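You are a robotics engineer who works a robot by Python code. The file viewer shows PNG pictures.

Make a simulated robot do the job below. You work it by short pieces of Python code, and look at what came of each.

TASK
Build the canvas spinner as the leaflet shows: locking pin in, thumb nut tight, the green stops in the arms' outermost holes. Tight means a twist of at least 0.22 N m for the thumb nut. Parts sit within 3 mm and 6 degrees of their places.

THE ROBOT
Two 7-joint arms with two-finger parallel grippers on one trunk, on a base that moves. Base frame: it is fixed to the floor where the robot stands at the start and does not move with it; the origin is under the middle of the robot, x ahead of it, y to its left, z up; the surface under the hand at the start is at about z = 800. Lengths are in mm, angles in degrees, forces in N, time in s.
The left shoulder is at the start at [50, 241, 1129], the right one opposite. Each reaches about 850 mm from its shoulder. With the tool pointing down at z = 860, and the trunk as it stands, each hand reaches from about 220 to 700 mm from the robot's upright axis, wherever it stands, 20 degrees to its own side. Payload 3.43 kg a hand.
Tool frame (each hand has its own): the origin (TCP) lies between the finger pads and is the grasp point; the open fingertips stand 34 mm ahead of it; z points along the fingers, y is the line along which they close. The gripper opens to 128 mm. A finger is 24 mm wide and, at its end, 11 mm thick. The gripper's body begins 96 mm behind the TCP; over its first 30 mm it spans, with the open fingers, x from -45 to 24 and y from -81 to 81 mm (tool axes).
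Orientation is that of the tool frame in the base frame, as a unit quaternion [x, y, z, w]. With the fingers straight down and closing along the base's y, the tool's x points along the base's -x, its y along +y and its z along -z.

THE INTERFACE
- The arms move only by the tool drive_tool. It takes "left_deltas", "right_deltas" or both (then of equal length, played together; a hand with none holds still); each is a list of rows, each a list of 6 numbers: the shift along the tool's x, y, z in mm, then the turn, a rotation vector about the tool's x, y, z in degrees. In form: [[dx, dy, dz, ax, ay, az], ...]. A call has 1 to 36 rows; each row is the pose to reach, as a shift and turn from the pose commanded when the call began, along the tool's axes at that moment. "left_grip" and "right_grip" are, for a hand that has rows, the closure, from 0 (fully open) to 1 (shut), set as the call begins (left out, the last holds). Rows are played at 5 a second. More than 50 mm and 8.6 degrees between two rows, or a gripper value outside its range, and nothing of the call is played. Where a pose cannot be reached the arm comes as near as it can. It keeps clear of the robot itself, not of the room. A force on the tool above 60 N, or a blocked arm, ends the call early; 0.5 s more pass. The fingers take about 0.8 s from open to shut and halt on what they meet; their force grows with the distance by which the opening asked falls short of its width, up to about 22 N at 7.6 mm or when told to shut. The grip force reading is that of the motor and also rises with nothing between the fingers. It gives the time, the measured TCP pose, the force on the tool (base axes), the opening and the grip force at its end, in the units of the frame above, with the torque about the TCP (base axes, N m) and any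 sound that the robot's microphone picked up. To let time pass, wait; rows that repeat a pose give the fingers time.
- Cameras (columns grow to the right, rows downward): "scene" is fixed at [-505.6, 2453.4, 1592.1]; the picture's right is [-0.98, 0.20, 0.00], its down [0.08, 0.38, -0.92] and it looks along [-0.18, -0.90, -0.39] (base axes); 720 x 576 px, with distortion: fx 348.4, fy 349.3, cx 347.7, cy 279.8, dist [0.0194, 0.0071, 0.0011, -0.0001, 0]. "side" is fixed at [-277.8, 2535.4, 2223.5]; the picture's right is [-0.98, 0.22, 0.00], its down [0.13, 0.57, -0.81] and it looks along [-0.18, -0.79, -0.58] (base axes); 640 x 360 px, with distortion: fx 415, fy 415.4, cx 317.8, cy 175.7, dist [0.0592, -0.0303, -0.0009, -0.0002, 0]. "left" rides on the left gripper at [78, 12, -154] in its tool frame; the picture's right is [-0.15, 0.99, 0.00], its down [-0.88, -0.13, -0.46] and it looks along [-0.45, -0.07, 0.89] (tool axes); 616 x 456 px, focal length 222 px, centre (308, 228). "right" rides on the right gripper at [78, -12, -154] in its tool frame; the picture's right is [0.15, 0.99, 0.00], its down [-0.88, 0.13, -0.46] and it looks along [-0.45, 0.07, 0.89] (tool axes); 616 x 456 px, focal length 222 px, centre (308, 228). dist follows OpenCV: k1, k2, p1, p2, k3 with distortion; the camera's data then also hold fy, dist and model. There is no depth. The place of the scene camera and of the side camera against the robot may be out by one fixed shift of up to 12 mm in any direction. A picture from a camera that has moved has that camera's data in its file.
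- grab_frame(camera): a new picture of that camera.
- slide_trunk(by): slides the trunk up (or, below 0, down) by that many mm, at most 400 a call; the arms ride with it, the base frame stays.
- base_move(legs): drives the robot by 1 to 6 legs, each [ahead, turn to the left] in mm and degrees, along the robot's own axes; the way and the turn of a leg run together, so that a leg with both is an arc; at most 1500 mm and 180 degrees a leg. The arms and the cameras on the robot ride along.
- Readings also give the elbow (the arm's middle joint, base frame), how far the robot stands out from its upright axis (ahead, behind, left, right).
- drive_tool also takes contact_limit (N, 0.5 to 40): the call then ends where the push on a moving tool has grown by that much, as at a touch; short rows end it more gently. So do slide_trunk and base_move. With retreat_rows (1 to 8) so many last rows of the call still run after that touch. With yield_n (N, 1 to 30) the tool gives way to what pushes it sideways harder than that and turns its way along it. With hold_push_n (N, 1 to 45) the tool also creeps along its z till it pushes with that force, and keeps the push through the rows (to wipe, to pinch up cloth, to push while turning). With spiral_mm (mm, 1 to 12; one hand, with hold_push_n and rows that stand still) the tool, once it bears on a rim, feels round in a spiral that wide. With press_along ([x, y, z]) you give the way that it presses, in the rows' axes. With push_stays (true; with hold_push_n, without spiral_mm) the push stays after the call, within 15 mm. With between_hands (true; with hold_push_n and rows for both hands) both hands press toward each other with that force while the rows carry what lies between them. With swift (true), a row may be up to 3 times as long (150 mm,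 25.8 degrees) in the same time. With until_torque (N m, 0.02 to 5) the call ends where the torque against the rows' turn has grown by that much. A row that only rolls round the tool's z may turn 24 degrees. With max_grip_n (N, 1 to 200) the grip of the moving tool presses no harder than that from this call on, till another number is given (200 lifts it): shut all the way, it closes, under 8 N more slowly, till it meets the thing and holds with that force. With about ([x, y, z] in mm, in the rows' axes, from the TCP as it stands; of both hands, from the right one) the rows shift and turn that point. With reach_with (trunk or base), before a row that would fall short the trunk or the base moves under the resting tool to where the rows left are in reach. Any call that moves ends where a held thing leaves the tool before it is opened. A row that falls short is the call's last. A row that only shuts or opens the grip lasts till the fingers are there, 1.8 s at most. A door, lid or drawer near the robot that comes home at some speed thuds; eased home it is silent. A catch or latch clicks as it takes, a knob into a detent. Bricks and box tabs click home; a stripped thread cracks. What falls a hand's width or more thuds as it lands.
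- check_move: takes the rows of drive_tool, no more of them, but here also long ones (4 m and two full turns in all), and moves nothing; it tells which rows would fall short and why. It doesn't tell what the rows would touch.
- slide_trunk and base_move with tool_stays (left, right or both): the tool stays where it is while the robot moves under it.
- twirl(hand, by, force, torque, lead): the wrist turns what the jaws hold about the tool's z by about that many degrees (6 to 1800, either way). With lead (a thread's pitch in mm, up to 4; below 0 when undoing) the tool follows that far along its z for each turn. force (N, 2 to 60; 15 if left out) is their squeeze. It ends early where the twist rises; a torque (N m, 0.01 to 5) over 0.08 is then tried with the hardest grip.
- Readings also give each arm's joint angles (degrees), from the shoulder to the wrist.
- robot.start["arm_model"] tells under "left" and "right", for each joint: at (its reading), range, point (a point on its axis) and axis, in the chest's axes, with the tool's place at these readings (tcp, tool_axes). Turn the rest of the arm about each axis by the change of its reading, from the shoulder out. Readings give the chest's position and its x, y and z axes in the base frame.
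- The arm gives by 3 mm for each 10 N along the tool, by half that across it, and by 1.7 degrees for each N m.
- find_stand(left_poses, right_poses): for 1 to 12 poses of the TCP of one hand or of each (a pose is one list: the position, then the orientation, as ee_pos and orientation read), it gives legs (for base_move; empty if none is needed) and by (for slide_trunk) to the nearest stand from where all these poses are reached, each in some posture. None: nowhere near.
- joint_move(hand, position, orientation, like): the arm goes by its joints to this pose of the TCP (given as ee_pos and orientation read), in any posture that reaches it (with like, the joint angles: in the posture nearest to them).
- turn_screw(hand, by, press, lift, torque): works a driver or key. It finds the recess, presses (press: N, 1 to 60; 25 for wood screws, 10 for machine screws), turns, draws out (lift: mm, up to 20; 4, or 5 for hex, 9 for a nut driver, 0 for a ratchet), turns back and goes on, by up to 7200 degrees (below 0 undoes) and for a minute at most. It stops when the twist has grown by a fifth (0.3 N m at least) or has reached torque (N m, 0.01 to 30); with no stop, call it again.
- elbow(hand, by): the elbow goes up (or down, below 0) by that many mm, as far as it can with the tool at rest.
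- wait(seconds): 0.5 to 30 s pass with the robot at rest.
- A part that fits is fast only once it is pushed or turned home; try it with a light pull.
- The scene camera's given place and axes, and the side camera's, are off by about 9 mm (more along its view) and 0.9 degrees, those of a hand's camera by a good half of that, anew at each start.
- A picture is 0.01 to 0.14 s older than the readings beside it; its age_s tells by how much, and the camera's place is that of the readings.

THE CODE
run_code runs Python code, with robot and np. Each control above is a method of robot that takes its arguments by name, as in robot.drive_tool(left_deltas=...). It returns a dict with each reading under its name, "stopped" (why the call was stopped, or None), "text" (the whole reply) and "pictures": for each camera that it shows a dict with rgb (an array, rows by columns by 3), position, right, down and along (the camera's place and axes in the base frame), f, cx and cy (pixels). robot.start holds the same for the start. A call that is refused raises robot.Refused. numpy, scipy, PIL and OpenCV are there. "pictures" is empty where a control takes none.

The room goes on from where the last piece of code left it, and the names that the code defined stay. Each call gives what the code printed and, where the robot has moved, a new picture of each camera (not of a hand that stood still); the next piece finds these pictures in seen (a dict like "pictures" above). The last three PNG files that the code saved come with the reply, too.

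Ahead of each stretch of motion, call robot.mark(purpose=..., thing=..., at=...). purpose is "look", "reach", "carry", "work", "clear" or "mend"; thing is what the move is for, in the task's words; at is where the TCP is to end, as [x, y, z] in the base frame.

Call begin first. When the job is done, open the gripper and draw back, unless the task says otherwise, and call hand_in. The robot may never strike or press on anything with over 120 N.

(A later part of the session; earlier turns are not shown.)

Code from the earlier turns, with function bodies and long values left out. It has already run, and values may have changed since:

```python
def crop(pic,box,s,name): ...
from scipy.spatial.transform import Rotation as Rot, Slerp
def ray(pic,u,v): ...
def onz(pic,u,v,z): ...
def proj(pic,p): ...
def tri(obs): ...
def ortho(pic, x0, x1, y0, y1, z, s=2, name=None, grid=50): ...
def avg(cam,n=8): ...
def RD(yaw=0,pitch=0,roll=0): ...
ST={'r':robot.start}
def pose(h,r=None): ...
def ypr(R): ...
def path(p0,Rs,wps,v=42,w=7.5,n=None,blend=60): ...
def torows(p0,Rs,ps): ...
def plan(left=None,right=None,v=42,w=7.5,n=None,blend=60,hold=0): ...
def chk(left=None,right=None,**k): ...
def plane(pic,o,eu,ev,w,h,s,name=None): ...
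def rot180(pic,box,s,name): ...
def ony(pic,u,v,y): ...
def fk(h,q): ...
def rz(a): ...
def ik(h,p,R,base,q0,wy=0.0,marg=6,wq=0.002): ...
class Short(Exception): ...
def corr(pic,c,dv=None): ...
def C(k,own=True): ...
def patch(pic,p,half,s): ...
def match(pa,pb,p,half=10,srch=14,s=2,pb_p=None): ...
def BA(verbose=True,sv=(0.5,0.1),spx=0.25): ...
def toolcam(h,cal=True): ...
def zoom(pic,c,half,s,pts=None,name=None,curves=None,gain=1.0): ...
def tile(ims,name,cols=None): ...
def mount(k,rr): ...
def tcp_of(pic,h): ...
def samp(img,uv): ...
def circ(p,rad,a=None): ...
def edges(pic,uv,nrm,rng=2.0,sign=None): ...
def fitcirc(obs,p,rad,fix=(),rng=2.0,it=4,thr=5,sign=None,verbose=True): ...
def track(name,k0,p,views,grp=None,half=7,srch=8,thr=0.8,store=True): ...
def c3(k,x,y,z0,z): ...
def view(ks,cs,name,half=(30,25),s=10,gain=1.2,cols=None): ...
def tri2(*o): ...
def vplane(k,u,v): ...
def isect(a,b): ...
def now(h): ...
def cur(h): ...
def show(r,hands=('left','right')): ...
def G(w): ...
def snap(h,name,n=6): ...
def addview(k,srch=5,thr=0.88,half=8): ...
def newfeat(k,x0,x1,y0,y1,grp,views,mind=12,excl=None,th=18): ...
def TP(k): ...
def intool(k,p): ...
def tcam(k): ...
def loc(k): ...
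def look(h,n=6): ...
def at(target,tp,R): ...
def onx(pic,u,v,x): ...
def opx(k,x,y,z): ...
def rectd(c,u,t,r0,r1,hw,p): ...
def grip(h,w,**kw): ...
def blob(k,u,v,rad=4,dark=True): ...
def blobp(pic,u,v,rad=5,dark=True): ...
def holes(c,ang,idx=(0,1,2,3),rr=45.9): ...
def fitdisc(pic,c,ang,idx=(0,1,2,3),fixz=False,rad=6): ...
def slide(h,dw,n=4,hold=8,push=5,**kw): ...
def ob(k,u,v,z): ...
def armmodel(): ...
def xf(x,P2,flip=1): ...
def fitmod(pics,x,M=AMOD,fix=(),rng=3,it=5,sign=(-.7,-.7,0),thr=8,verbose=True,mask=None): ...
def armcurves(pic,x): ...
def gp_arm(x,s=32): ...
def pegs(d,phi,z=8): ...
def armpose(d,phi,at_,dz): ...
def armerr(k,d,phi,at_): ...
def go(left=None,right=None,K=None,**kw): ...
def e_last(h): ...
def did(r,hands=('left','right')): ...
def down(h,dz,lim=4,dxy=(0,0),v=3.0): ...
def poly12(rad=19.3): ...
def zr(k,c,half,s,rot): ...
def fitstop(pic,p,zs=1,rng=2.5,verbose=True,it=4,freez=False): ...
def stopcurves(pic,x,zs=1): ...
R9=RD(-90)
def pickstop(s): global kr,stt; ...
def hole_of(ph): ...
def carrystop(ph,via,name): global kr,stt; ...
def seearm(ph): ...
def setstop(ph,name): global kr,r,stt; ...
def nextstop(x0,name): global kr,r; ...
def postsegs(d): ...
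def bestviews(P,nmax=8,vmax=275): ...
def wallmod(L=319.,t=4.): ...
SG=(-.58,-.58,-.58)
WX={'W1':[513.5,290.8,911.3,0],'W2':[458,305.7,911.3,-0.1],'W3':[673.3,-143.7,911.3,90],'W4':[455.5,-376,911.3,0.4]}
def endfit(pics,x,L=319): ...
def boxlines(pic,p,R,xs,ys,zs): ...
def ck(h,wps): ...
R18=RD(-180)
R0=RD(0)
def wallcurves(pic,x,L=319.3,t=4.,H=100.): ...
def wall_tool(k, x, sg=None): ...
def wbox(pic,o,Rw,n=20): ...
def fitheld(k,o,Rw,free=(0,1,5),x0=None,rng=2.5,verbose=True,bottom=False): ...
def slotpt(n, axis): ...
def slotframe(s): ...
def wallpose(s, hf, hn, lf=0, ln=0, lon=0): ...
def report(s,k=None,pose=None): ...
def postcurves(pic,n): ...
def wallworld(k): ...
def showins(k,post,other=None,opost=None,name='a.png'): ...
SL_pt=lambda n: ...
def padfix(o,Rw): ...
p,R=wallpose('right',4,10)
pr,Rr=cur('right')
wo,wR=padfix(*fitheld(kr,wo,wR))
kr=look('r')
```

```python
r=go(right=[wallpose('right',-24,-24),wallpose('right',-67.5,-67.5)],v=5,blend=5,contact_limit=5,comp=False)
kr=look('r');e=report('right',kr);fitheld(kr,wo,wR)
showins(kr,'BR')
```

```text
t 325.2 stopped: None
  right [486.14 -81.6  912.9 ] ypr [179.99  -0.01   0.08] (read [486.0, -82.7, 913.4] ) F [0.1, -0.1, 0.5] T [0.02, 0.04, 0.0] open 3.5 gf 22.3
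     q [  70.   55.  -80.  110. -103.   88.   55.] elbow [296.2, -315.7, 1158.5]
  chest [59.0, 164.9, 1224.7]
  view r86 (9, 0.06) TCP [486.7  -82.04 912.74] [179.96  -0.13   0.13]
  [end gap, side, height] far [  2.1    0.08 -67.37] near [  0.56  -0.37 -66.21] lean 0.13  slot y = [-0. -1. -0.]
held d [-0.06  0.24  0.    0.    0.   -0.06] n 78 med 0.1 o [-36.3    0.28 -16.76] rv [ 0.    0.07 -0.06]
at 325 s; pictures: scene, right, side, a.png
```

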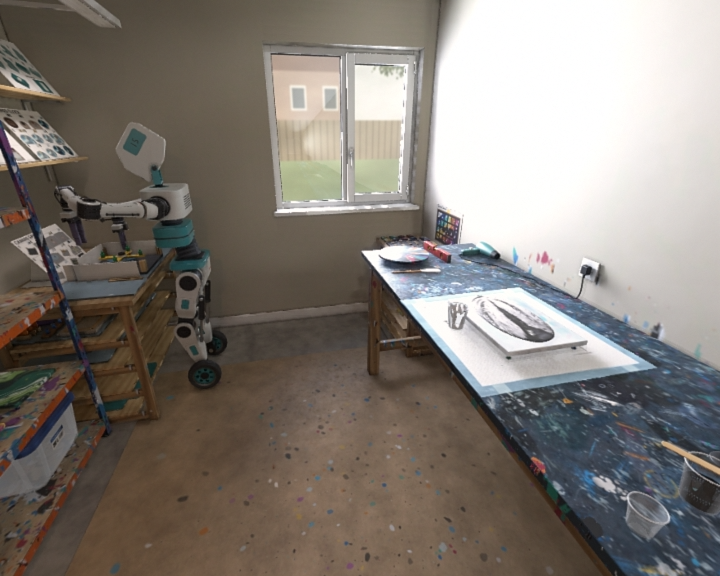

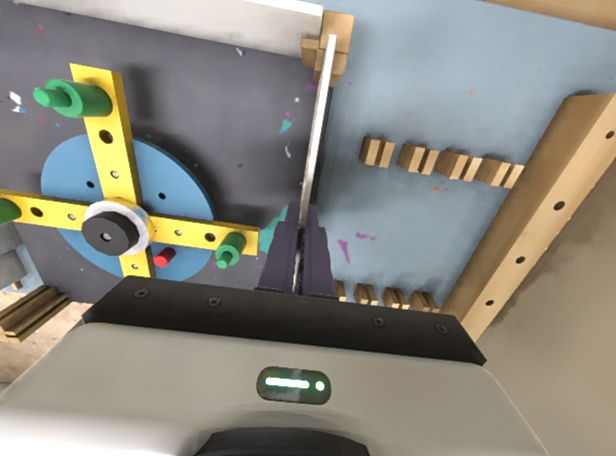

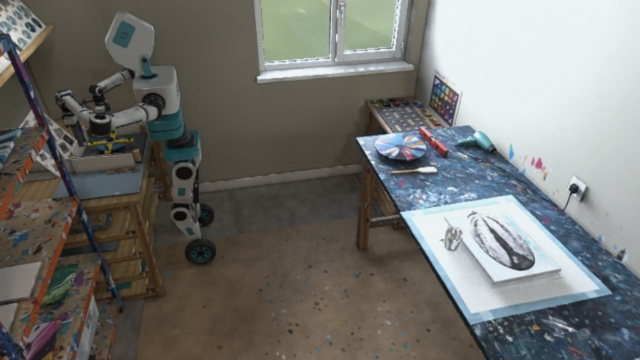

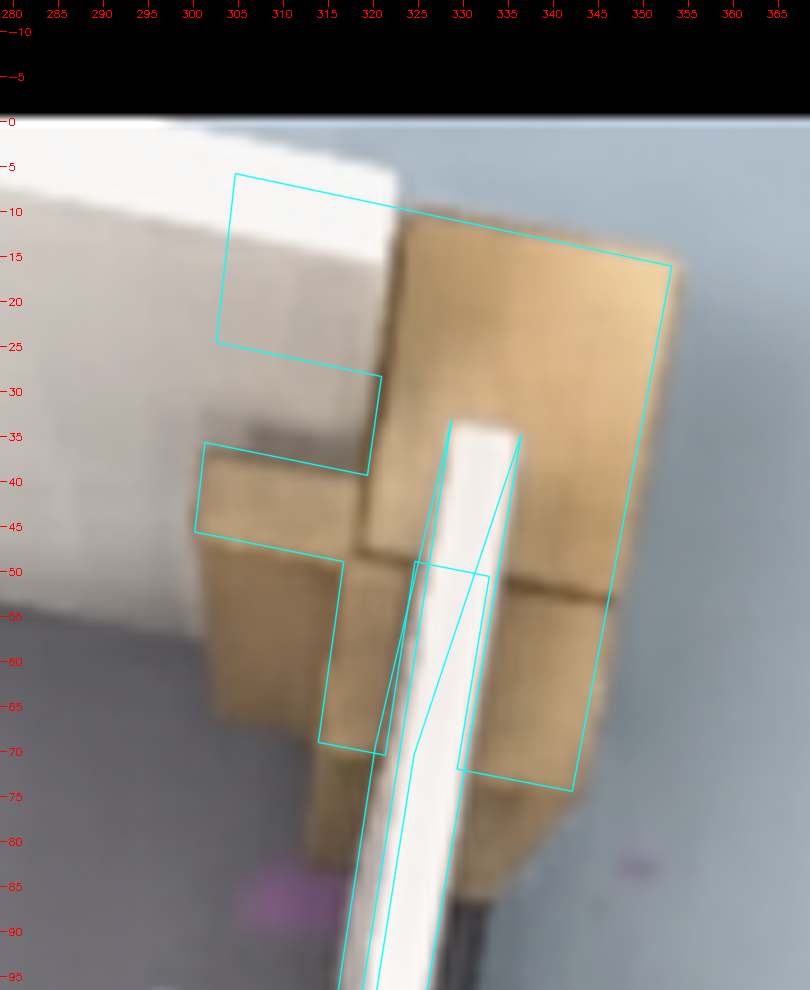

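```python
pr,Rr=cur('right')
robot.mark(purpose='clear',thing='white wall for the right slots',at=[505,-120,1070])
r=go(right=[(pr+[0,0,80],Rr),([505,-120,1070],R18)],pre=1,right_grip=G(30),blend=40,v=38)
kr=look('r')
ck('left',[([334,306,960],R0),([334,306,880],R0),([334,306,990],R0),([327,253,985],R0),([327,253,898],R0),([327,253,990],R0),([478,291,975],R0),([478,291,895],R0),([478,291,1030],R0),([400,180,1030],RD(-60)),([330,130,1020],R9),([282,120,990],R9),([282,120,913],R9)])
def fs(L):
    print(robot.find_stand(left_poses=[list(map(float,np.r_[p,Rot.from_matrix(R).as_quat()])) for p,R in L])['text'])
fs([([334,306,880],R0),([334,306,990],R0),([327,253,985],R0),([327,253,898],R0),([478,291,895],R0),([478,291,1030],R0),([282,120,990],R9),([282,120,913],R9)])
```

```text
t 327.7 stopped: None
  right [ 504.23 -121.21 1068.62] ypr [-180.      0.4    -0.11] (read [505.7, -120.0, 1069.5] ) F [0.5, -0.4, -0.4] T [-0.01, 0.03, 0.01] open 29.6 gf 0.1
     q [ 86.  56. -71. 104. -88. 106.  48.] elbow [300.1, -321.0, 1220.3]
  chest [60.8, 165.5, 1225.5]
  view r87 (9, 0.08) TCP [ 504.85 -120.82 1068.82] [179.97   0.29  -0.22]
every row is in reach 

legs: []
by: 0.0
at 328 s; pictures: scene, right, side
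```

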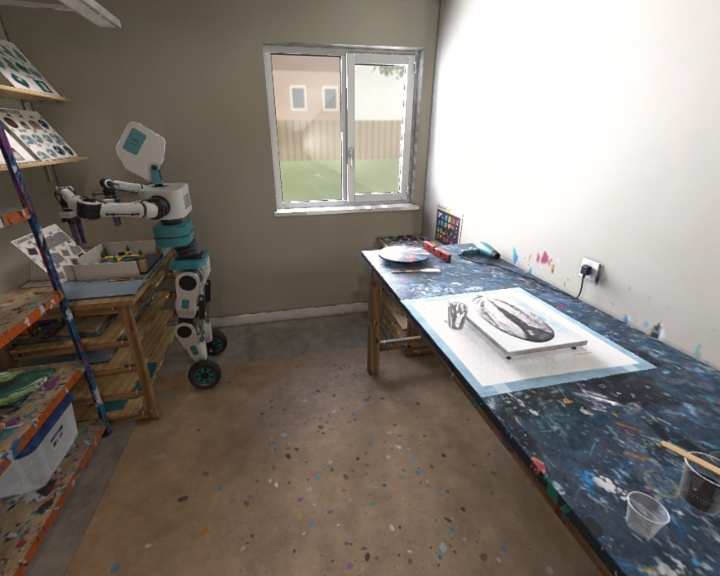

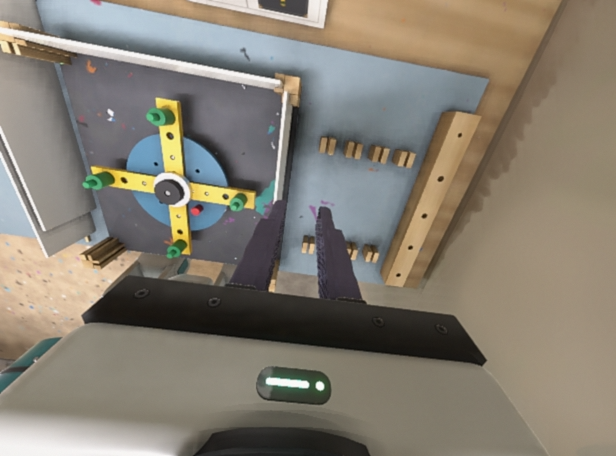

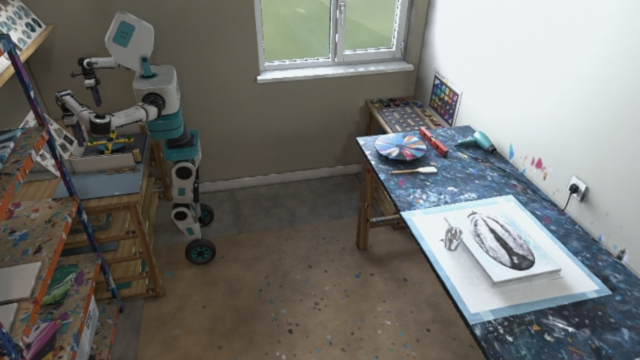

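```python
for x in (272,262,250,235):
    print(x,end=' ');ck('left',[([478,291,1030],R0),([400,180,1030],RD(-60)),([330,130,1020],R9),([x,120,990],R9),([x,120,913],R9)])
for x in (315,300):
    print(x,end=' ');ck('left',[([334,306,960],R0),([x,306,880],R0),([x,306,990],R0),([x,253,985],R0),([x,253,898],R0)])
print(ST['r']['text'])
```

```text
272 every row is in reach 

262 left hand would fall short: row 4, 5 (row 4: the arm would meet the robot's body; short by 5.0 mm and 0.0 degrees; no clear posture reaches the last pose from here; it does with the base -100.0 mm ahead and 0.0 to the left; it does with the tool turned by [0.0, 15.0, 0.0] degrees about the base axes; with reach_with the robot looks for a place from which the rows are in reach) 

250 left hand would fall short: row 4, 5 (row 4: the arm would meet the robot's body; short by 27.0 mm and 0.0 degrees; no clear posture reaches the last pose from here; it does with the base -100.0 mm ahead and 0.0 to the left; it does with the tool turned by [0.0, 15.0, 0.0] degrees about the base axes; with reach_with the robot looks for a place from which the rows are in reach) 

235 left hand would fall short: row 4, 5 (row 4: the arm would meet the robot's body; short by 43.0 mm and 0.0 degrees; no clear posture reaches the last pose from here; it does with the base -100.0 mm ahead and 0.0 to the left; it does with the tool turned by [0.0, 30.0, 0.0] degrees about the base axes; with reach_with the robot looks for a place from which the rows are in reach) 

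315 every row is in reach 

300 left hand would fall short: row 3, 4 (row 3: joint 4 at its end (1 is at the shoulder); short by 61.0 mm and 0.0 degrees; another posture of the arm reaches the last pose; with reach_with the robot looks for a place from which the rows are in reach) 

time: 327.7
left_ee_pos: [489.9, 408.6, 1092.3]
left_orientation: [0.002, 1.0, 0.001, 0.002]
left_ft_force: [0.2, -0.5, -0.8]
left_torque: [0.0, -0.04, 0.03]
left_opening: 38.5
left_gripper_force: 0.1
left_joint angles: [103.9, 52.3, -88.7, 107.2, 101.6, -99.2, 55.4]
left_elbow: [306.1, 641.4, 1275.9]
right_ee_pos: [505.7, -120.0, 1069.5]
right_orientation: [1.0, 0.001, -0.003, -0.001]
right_ft_force: [0.5, -0.4, -0.4]
right_torque: [-0.01, 0.03, 0.01]
right_opening: 29.6
right_gripper_force: 0.1
right_joint angles: [86.4, 56.3, -70.9, 104.1, -87.6, 106.3, 48.1]
right_elbow: [300.1, -321.0, 1220.3]
right joints allow a turn about the tool's z of: [120.0, -220.0]
trunk travel left (down, up): [-396.0, 5.0]
robot x, y, heading: [57.4, 167.3, 0.5]
stands out: [546.0, 280.0, 536.0, 557.0]
chest position: [60.8, 165.5, 1225.5]
chest axes: [[1.0, 0.0053, 0.0], [-0.0053, 1.0, 0.0], [0.0, 0.0, 1.0]]
at 328 s; pictures: scene, side
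```

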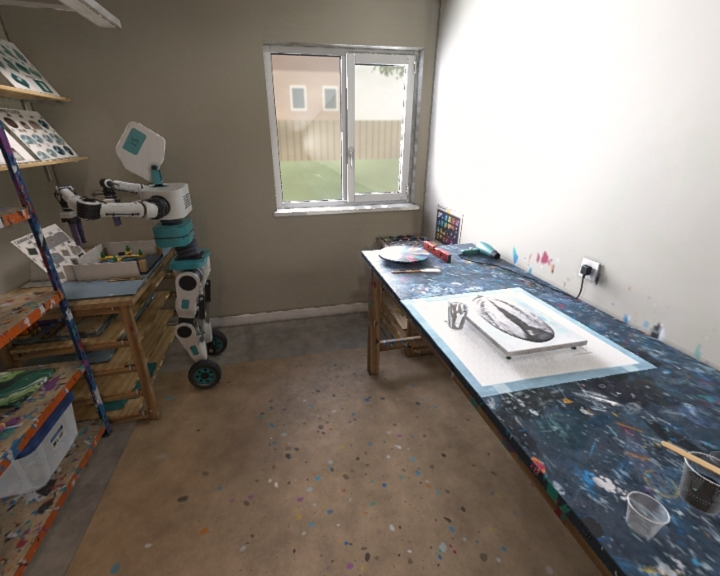

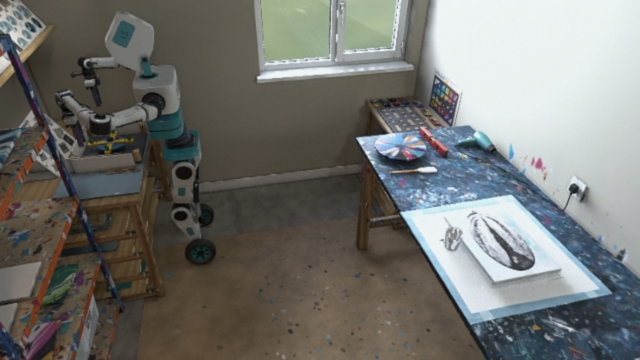

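```python
R2=RD(-0.15)
robot.mark(purpose='reach',thing='white wall for the left slots',at=[333.5,305.9,881])
r=go(left=[([350,318,1000],R2),([333.5,305.9,958],R2)],left_grip=G(26),blend=40,v=36)
kl=look('l')
w=fitmod([C(kl)],WX['W2'],M=wallmod(319.3),sign=SG,rng=2.5,fix='z');print(endfit([(kl,C(kl))],w),intool(kl,w[:3]))
w1=fitmod([C(kl)],WX['W1'],M=wallmod(319.3),sign=SG,rng=2.5,fix='z')
zoom(C(kl),(308,170),(160,170),4,curves=wallcurves(C(kl),w)+wallcurves(C(kl),WX['W1']),name='a.png');
```

```text
t 329.9 stopped: None
  left [332.42 305.6  958.89] ypr [-0.25  0.06 -0.02] (read [330.9, 304.1, 959.4] ) F [0.4, 0.2, 0.0] T [0.0, 0.0, -0.02] open 25.4 gf 0.0
     q [ 91.  43. -98. 140.  84. -84.  97.] elbow [347.6, 602.9, 1223.9]
  chest [59.5, 165.6, 1224.7]
  view l38 (13, 0.07) TCP [332.36 305.73 958.66] [-0.14  0.03  0.02]
model [456.13 305.54 911.35  -0.27] n 39 med 0.09
[[], []] [-123.7    0.1   47.4]
model [513.48 290.46 911.31  -0.03] n 33 med 0.1
at 330 s; pictures: scene, left, side, a.png
```

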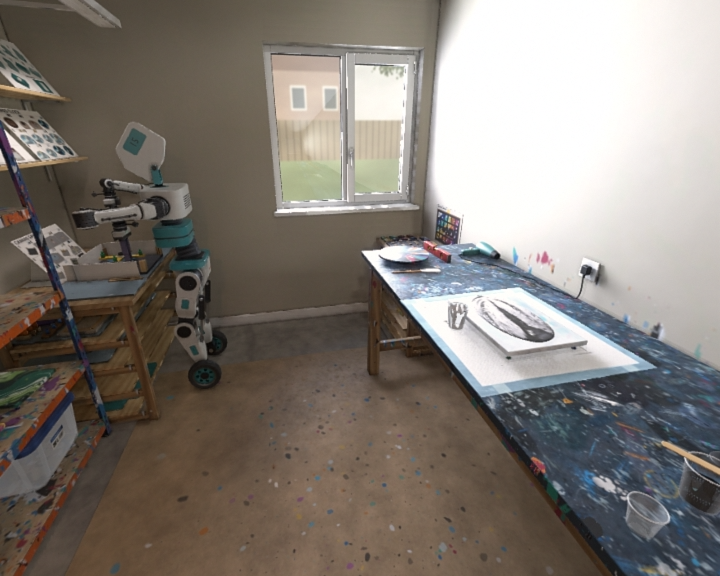

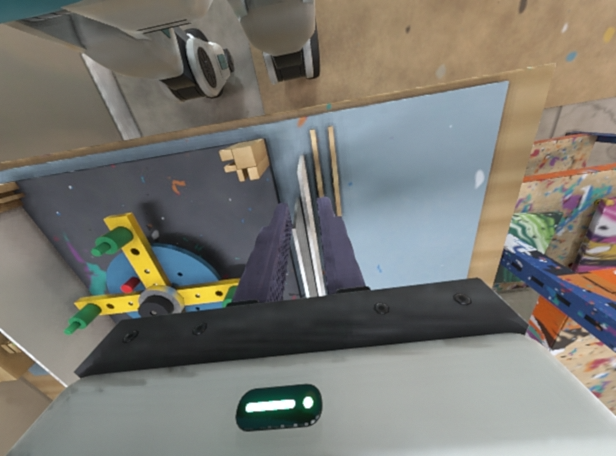

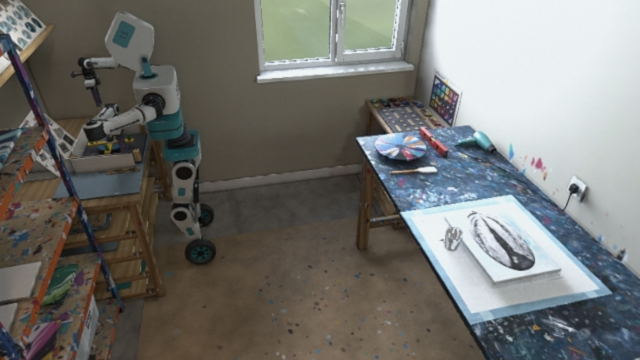

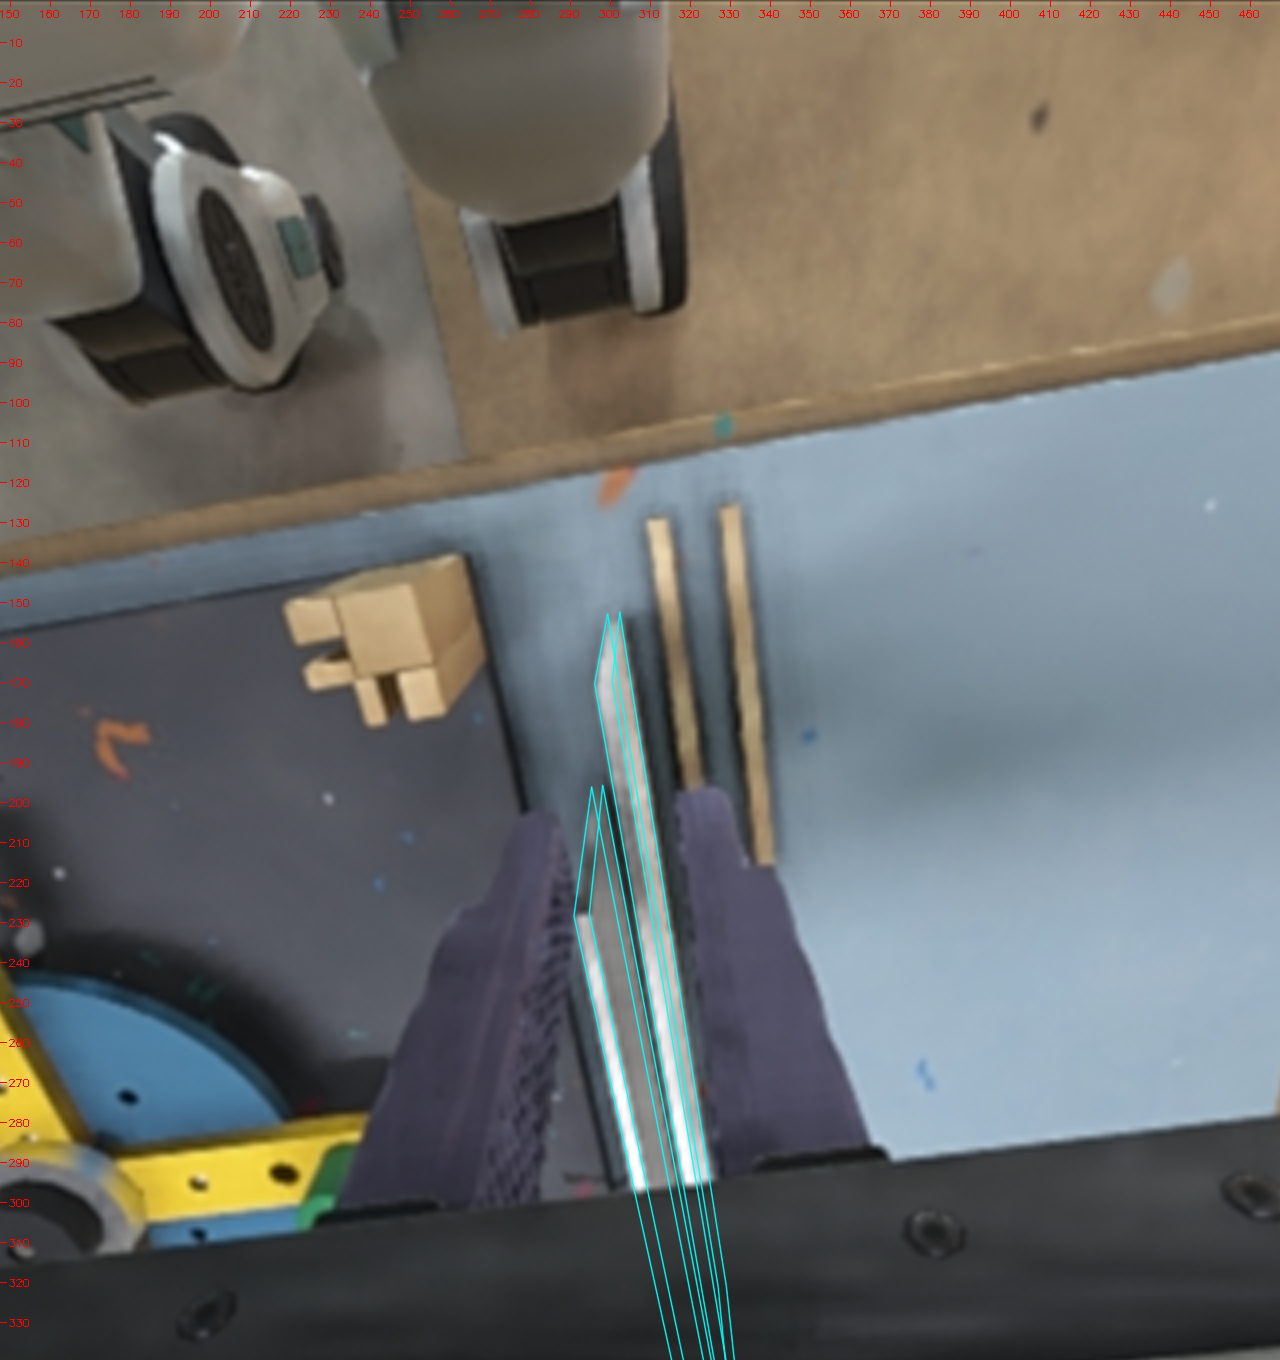

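```python
kr=look('r')
p,R=TP(kl)
fc=[proj(C(kr),np.array([[x,-12.7-t,z] for x,z,t in ((-12,-60,17),(-12,-6,17),(-12,-6,11),(-12,34,11),(12,34,11),(12,-6,11),(12,-6,17),(12,-60,17))])@R.T+p)]
c=proj(C(kr),p)[0];print(c)
zoom(C(kr),(60,255),(70,60),9,curves=fc+wallcurves(C(kr),WX['W1'])+wallcurves(C(kr),WX['W2']),name='a.png',gain=1.2)
zoom(C(kr),(60,255),(70,60),9,name='b.png',gain=1.2);
```

```text
view r88 (12, 0.11) TCP [ 504.79 -120.97 1068.6 ] [179.92   0.3   -0.12]
[  4.  256.7]
at 330 s; pictures: a.png, b.png
```

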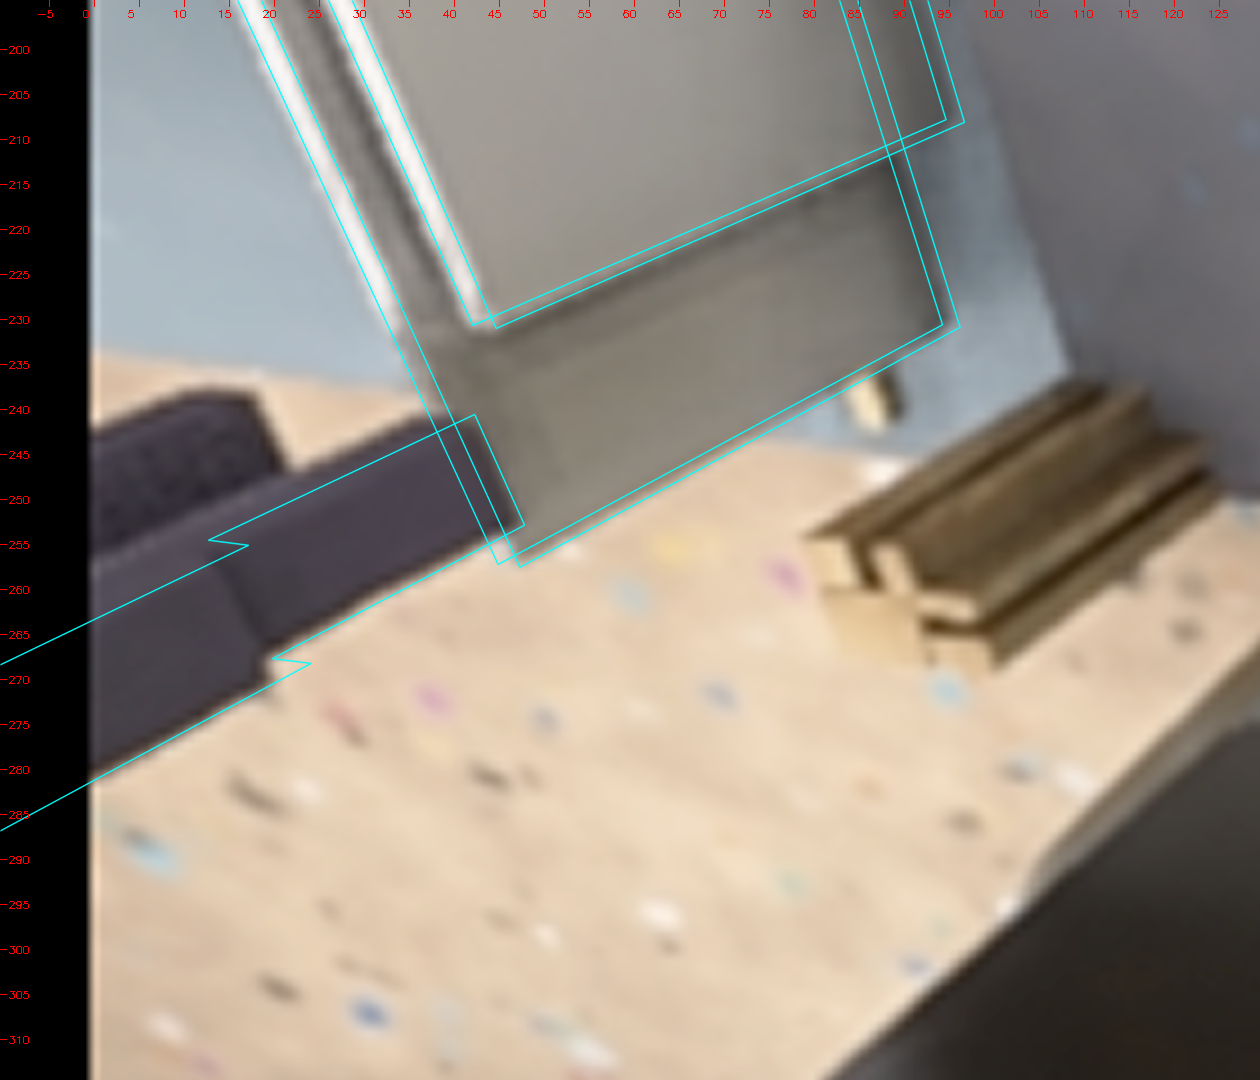

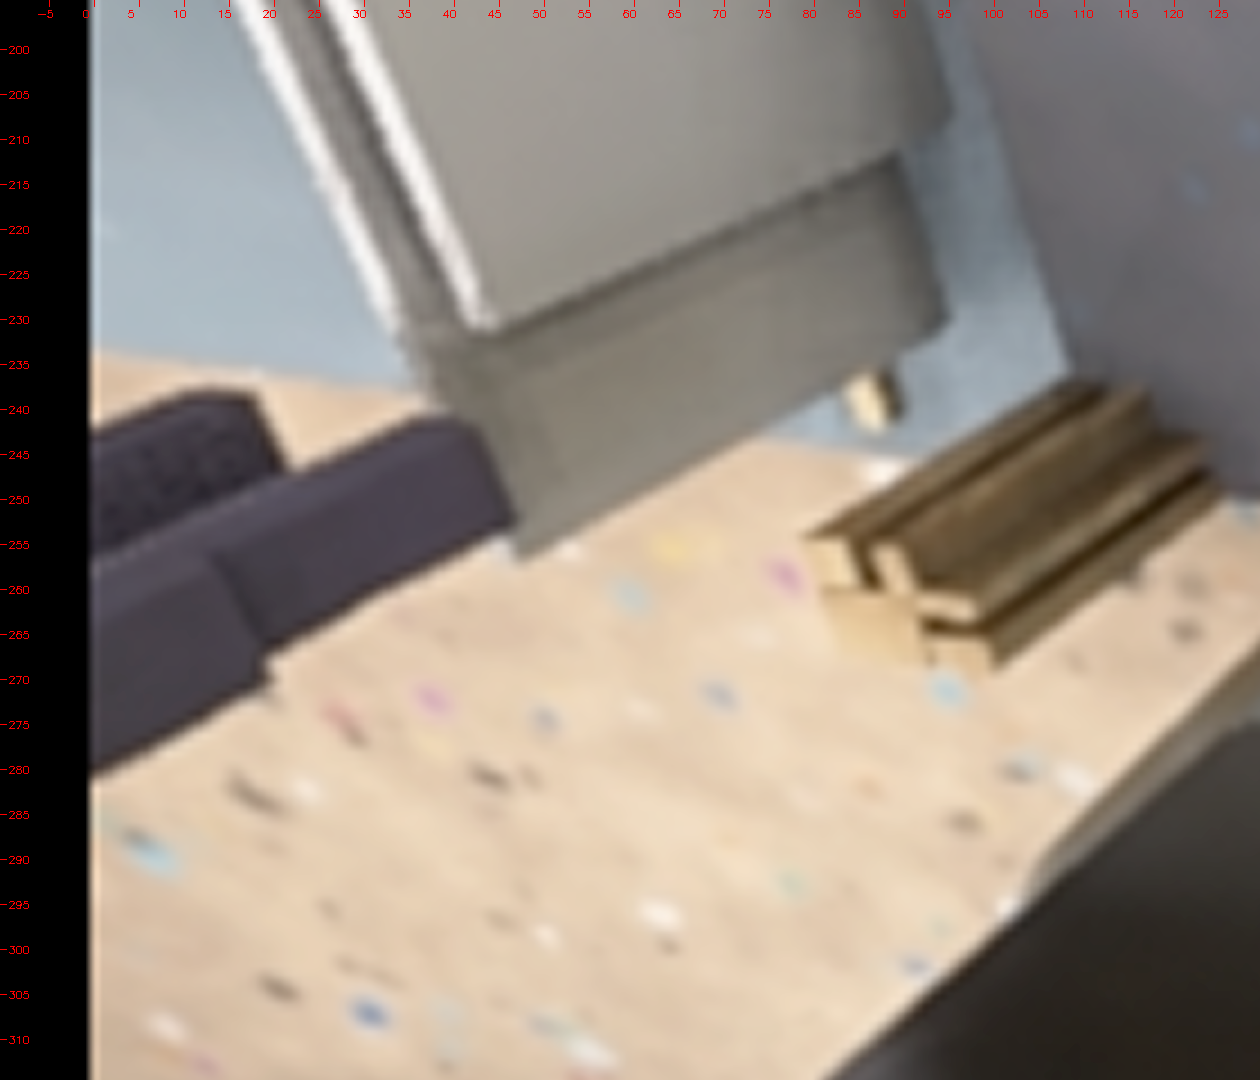

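```python
R2=RD(-0.18)
r=go(left=[([333.3,305.9,935],R2),([333.3,305.9,882],R2)],v=16,blend=10)
kl=look('l')
w=fitmod([C(kl)],WX['W2'],M=wallmod(319.3),sign=SG,rng=2.5,fix='zx');print(endfit([(kl,C(kl))],w),intool(kl,w[:3]),intool(kl,[333.3,305.9,911.3]))
zoom(C(kl),(308,190),(80,110),6,curves=wallcurves(C(kl),WX['W2'])+wallcurves(C(kl),WX['W1']),name='a.png');
```

```text
t 331.8 stopped: None
  left [332.63 306.01 881.42] ypr [-0.08 -0.13  0.01] (read [333.5, 305.5, 881.2] ) F [0.8, 1.0, -0.3] T [0.0, -0.01, 0.01] open 25.4 gf 0.0
     q [  82.   41. -107.  135.   69.  -79.   97.] elbow [350.7, 599.8, 1183.5]
  chest [61.1, 165.4, 1224.7]
  view l39 (6, 0.06) TCP [333.43 305.86 882.02] [ 0.01  0.01 -0.07]
model [457.51 306.36 911.35   0.09] n 16 med 0.4
[[], [('l39', 160.31, 1.6)]] [-124.1    0.4  -29.3] [  0.1   0.  -29.3]
at 332 s; pictures: scene, left, side, a.png
```

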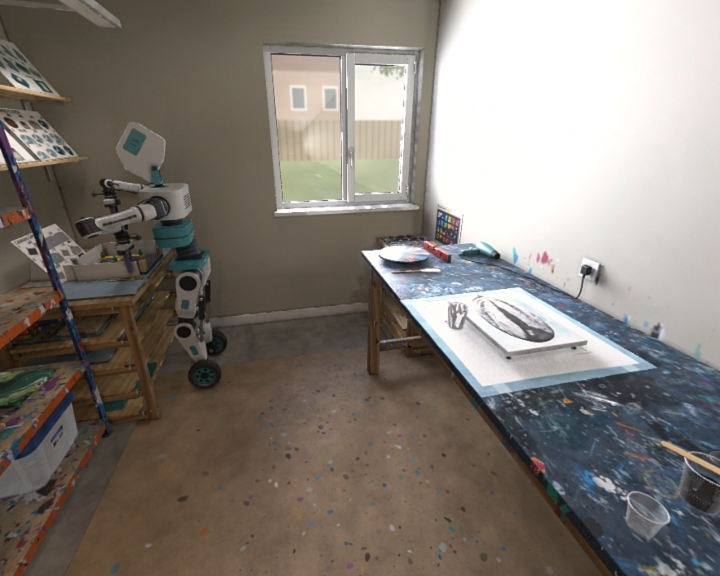

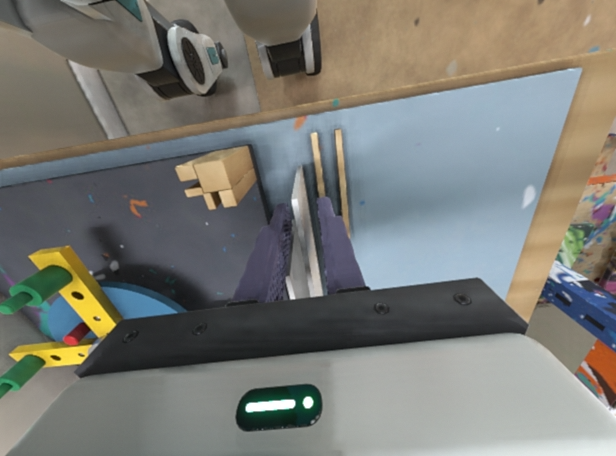

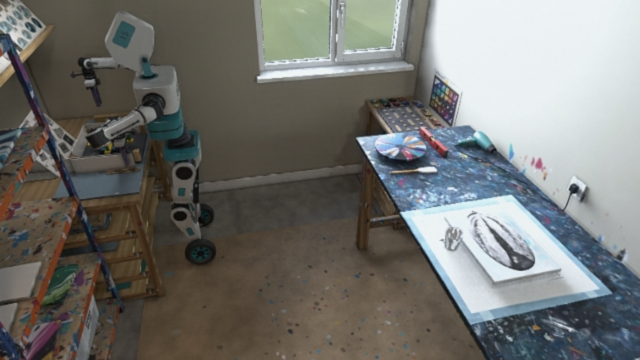

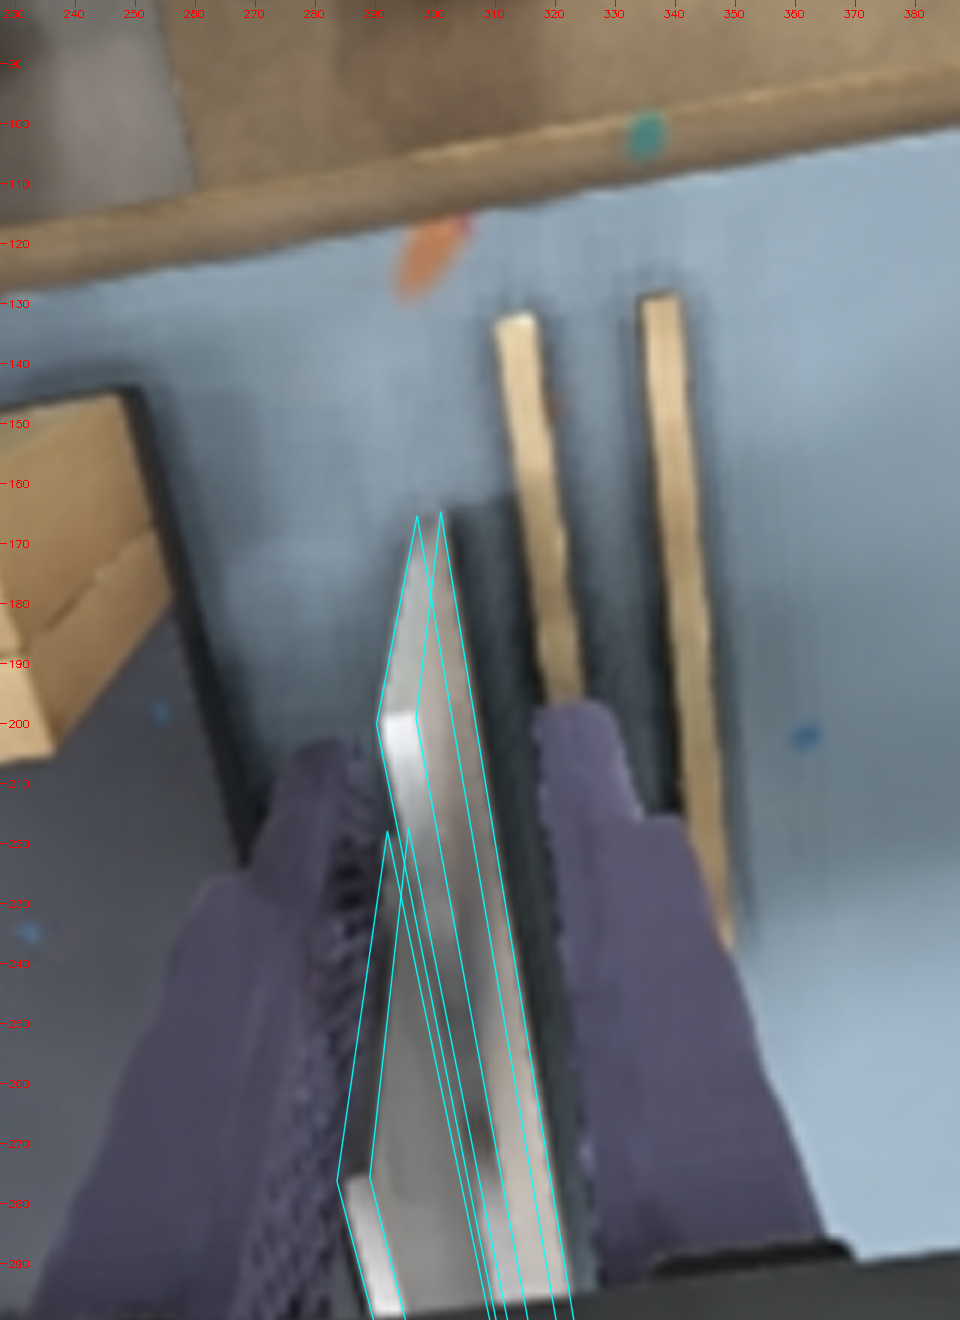

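```python
r=grip('left',0)
kl=look('l');kr=look('r')
w=WX['W2'].copy();w[0]-=0.3
wo,wR=padfix(*wall_tool(kl,w));print(wo,np.degrees(Rot.from_matrix(wR).as_rotvec()))
tile([zoom(C(kl),(308,190),(60,80),6,curves=wbox(tcam(kl),wo,wR)),zoom(C(kr),(70,160),(80,120),4,curves=wbox(C(kr),*wallworld(kl)))],'a.png')
```

```text
t 332.5 stopped: None
  left [332.59 306.18 881.35] ypr [-0.08 -0.11 -0.01] (read [333.5, 305.6, 881.1] ) F [-0.1, -0.2, 0.2] T [0.01, 0.03, -0.01] open 3.8 gf 21.4
     q [  82.   41. -107.  135.   69.  -79.   97.] elbow [350.5, 600.4, 1183.5]
  chest [61.1, 165.5, 1224.7]
  view l40 (6, 0.07) TCP [333.22 306.23 881.88] [ 0.    0.01 -0.07]
  view r89 (12, 0.13) TCP [ 504.74 -121.02 1068.52] [179.91   0.32  -0.13]
[-124.     0.   -29.4] [0. 0. 0.]
at 333 s; pictures: scene, left, side, a.png
```

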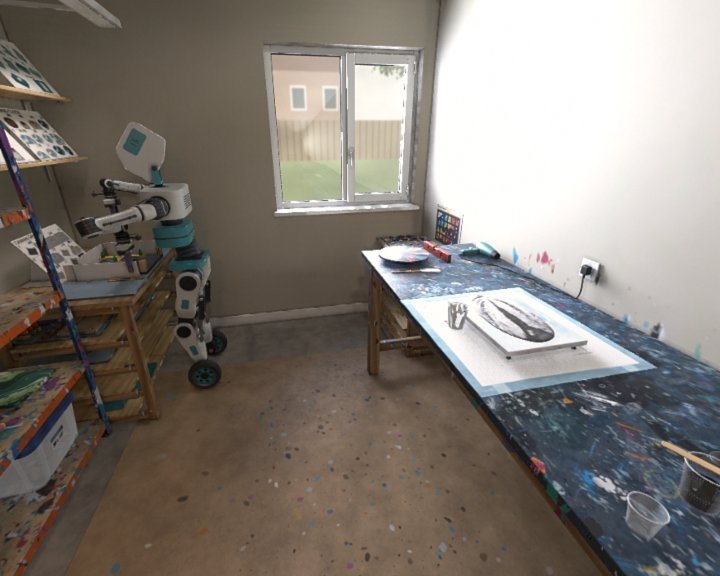

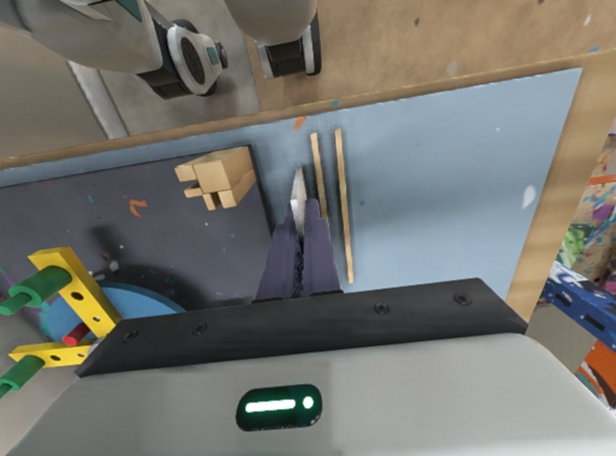

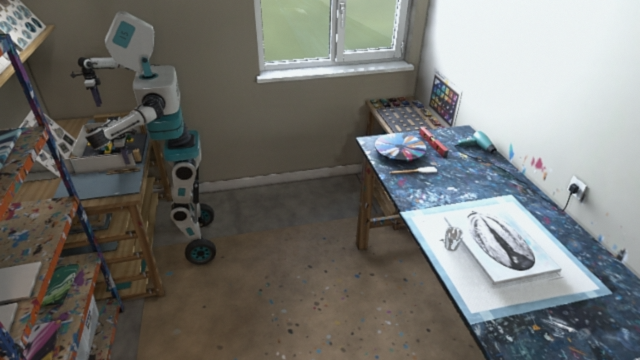

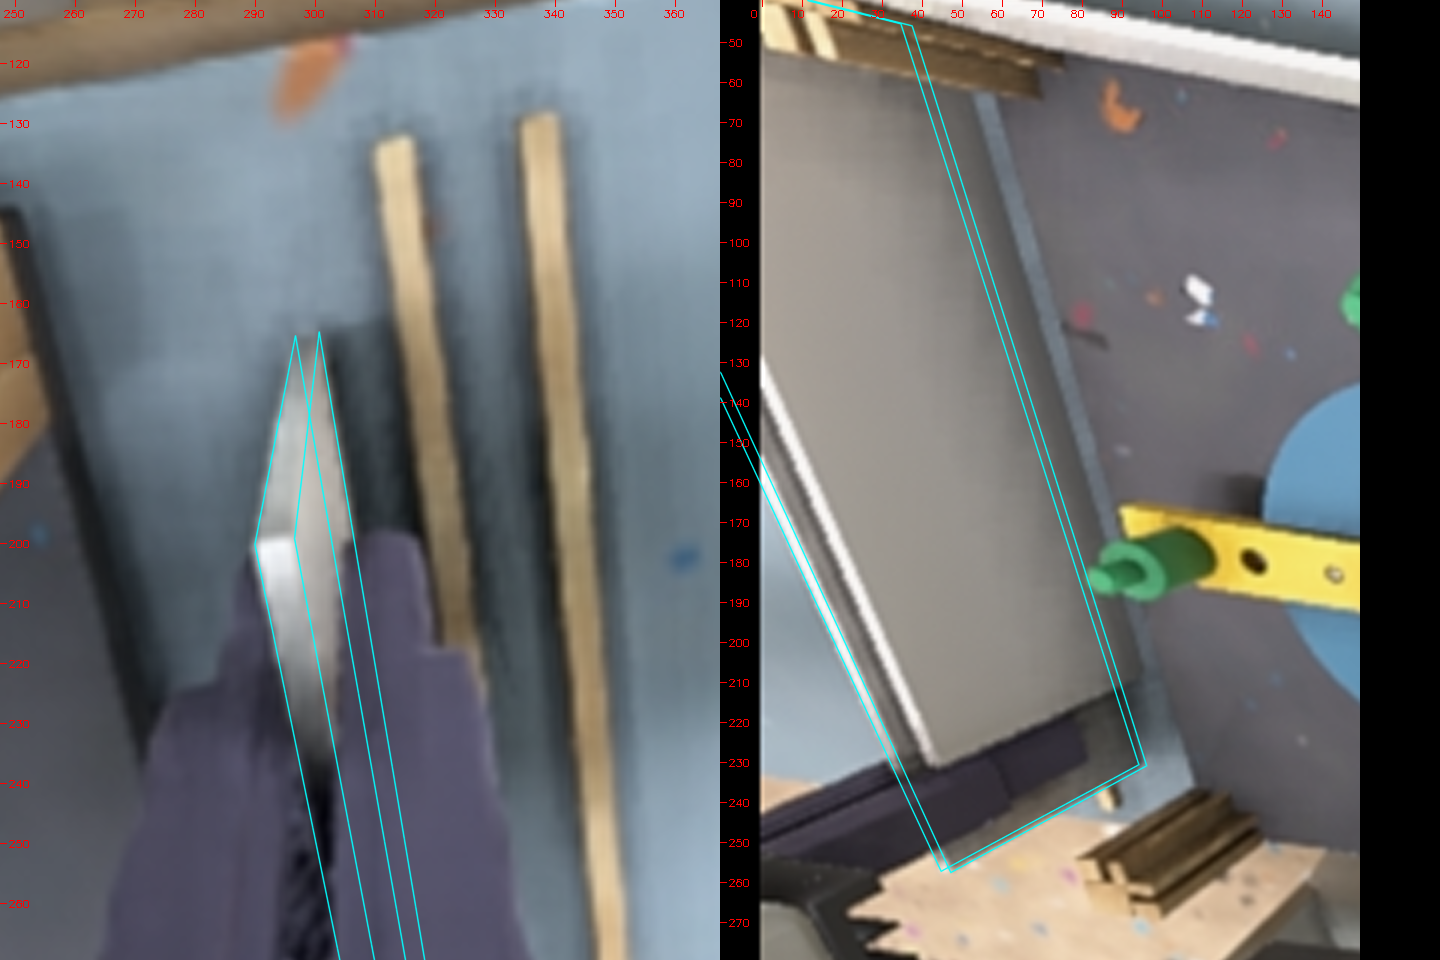

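```python
pl,Rl=cur('left')
robot.mark(purpose='carry',thing='white wall for the left slots',at=list(map(float,wallpose('left',-66.3,-66.3)[0])))
r=go(left=[(pl+[0,1,116],Rl)],v=26)
kl=look('l');kr=look('r');report('left',kl)
tile([zoom(C(kl),(308,190),(60,80),6,curves=wbox(tcam(kl),wo,wR)),zoom(C(kr),(70,200),(80,120),4,curves=wbox(C(kr),*wallworld(kl)))],'a.png')
```

```text
t 334.2 stopped: None
  left [333.98 307.79 997.96] ypr [-0.07 -0.26 -0.08] (read [333.1, 307.0, 998.0] ) F [0.4, -0.8, -1.0] T [0.02, 0.12, -0.02] open 3.8 gf 21.7
     q [ 95.  43. -94. 140.  93. -87.  96.] elbow [347.1, 606.4, 1247.0]
  chest [58.3, 165.5, 1226.7]
  view l41 (13, 0.14) TCP [334.05 307.18 997.85] [-0.13 -0.24 -0.09]
  view r90 (12, 0.14) TCP [ 505.88 -120.4  1068.88] [179.98   0.52  -0.  ]
  [end gap, side, height] far [-6.24 53.24 29.87] near [ 8.55 53.99 31.27] lean -0.09  slot y = [-0.  1.  0.]
at 334 s; pictures: scene, left, side, a.png
```

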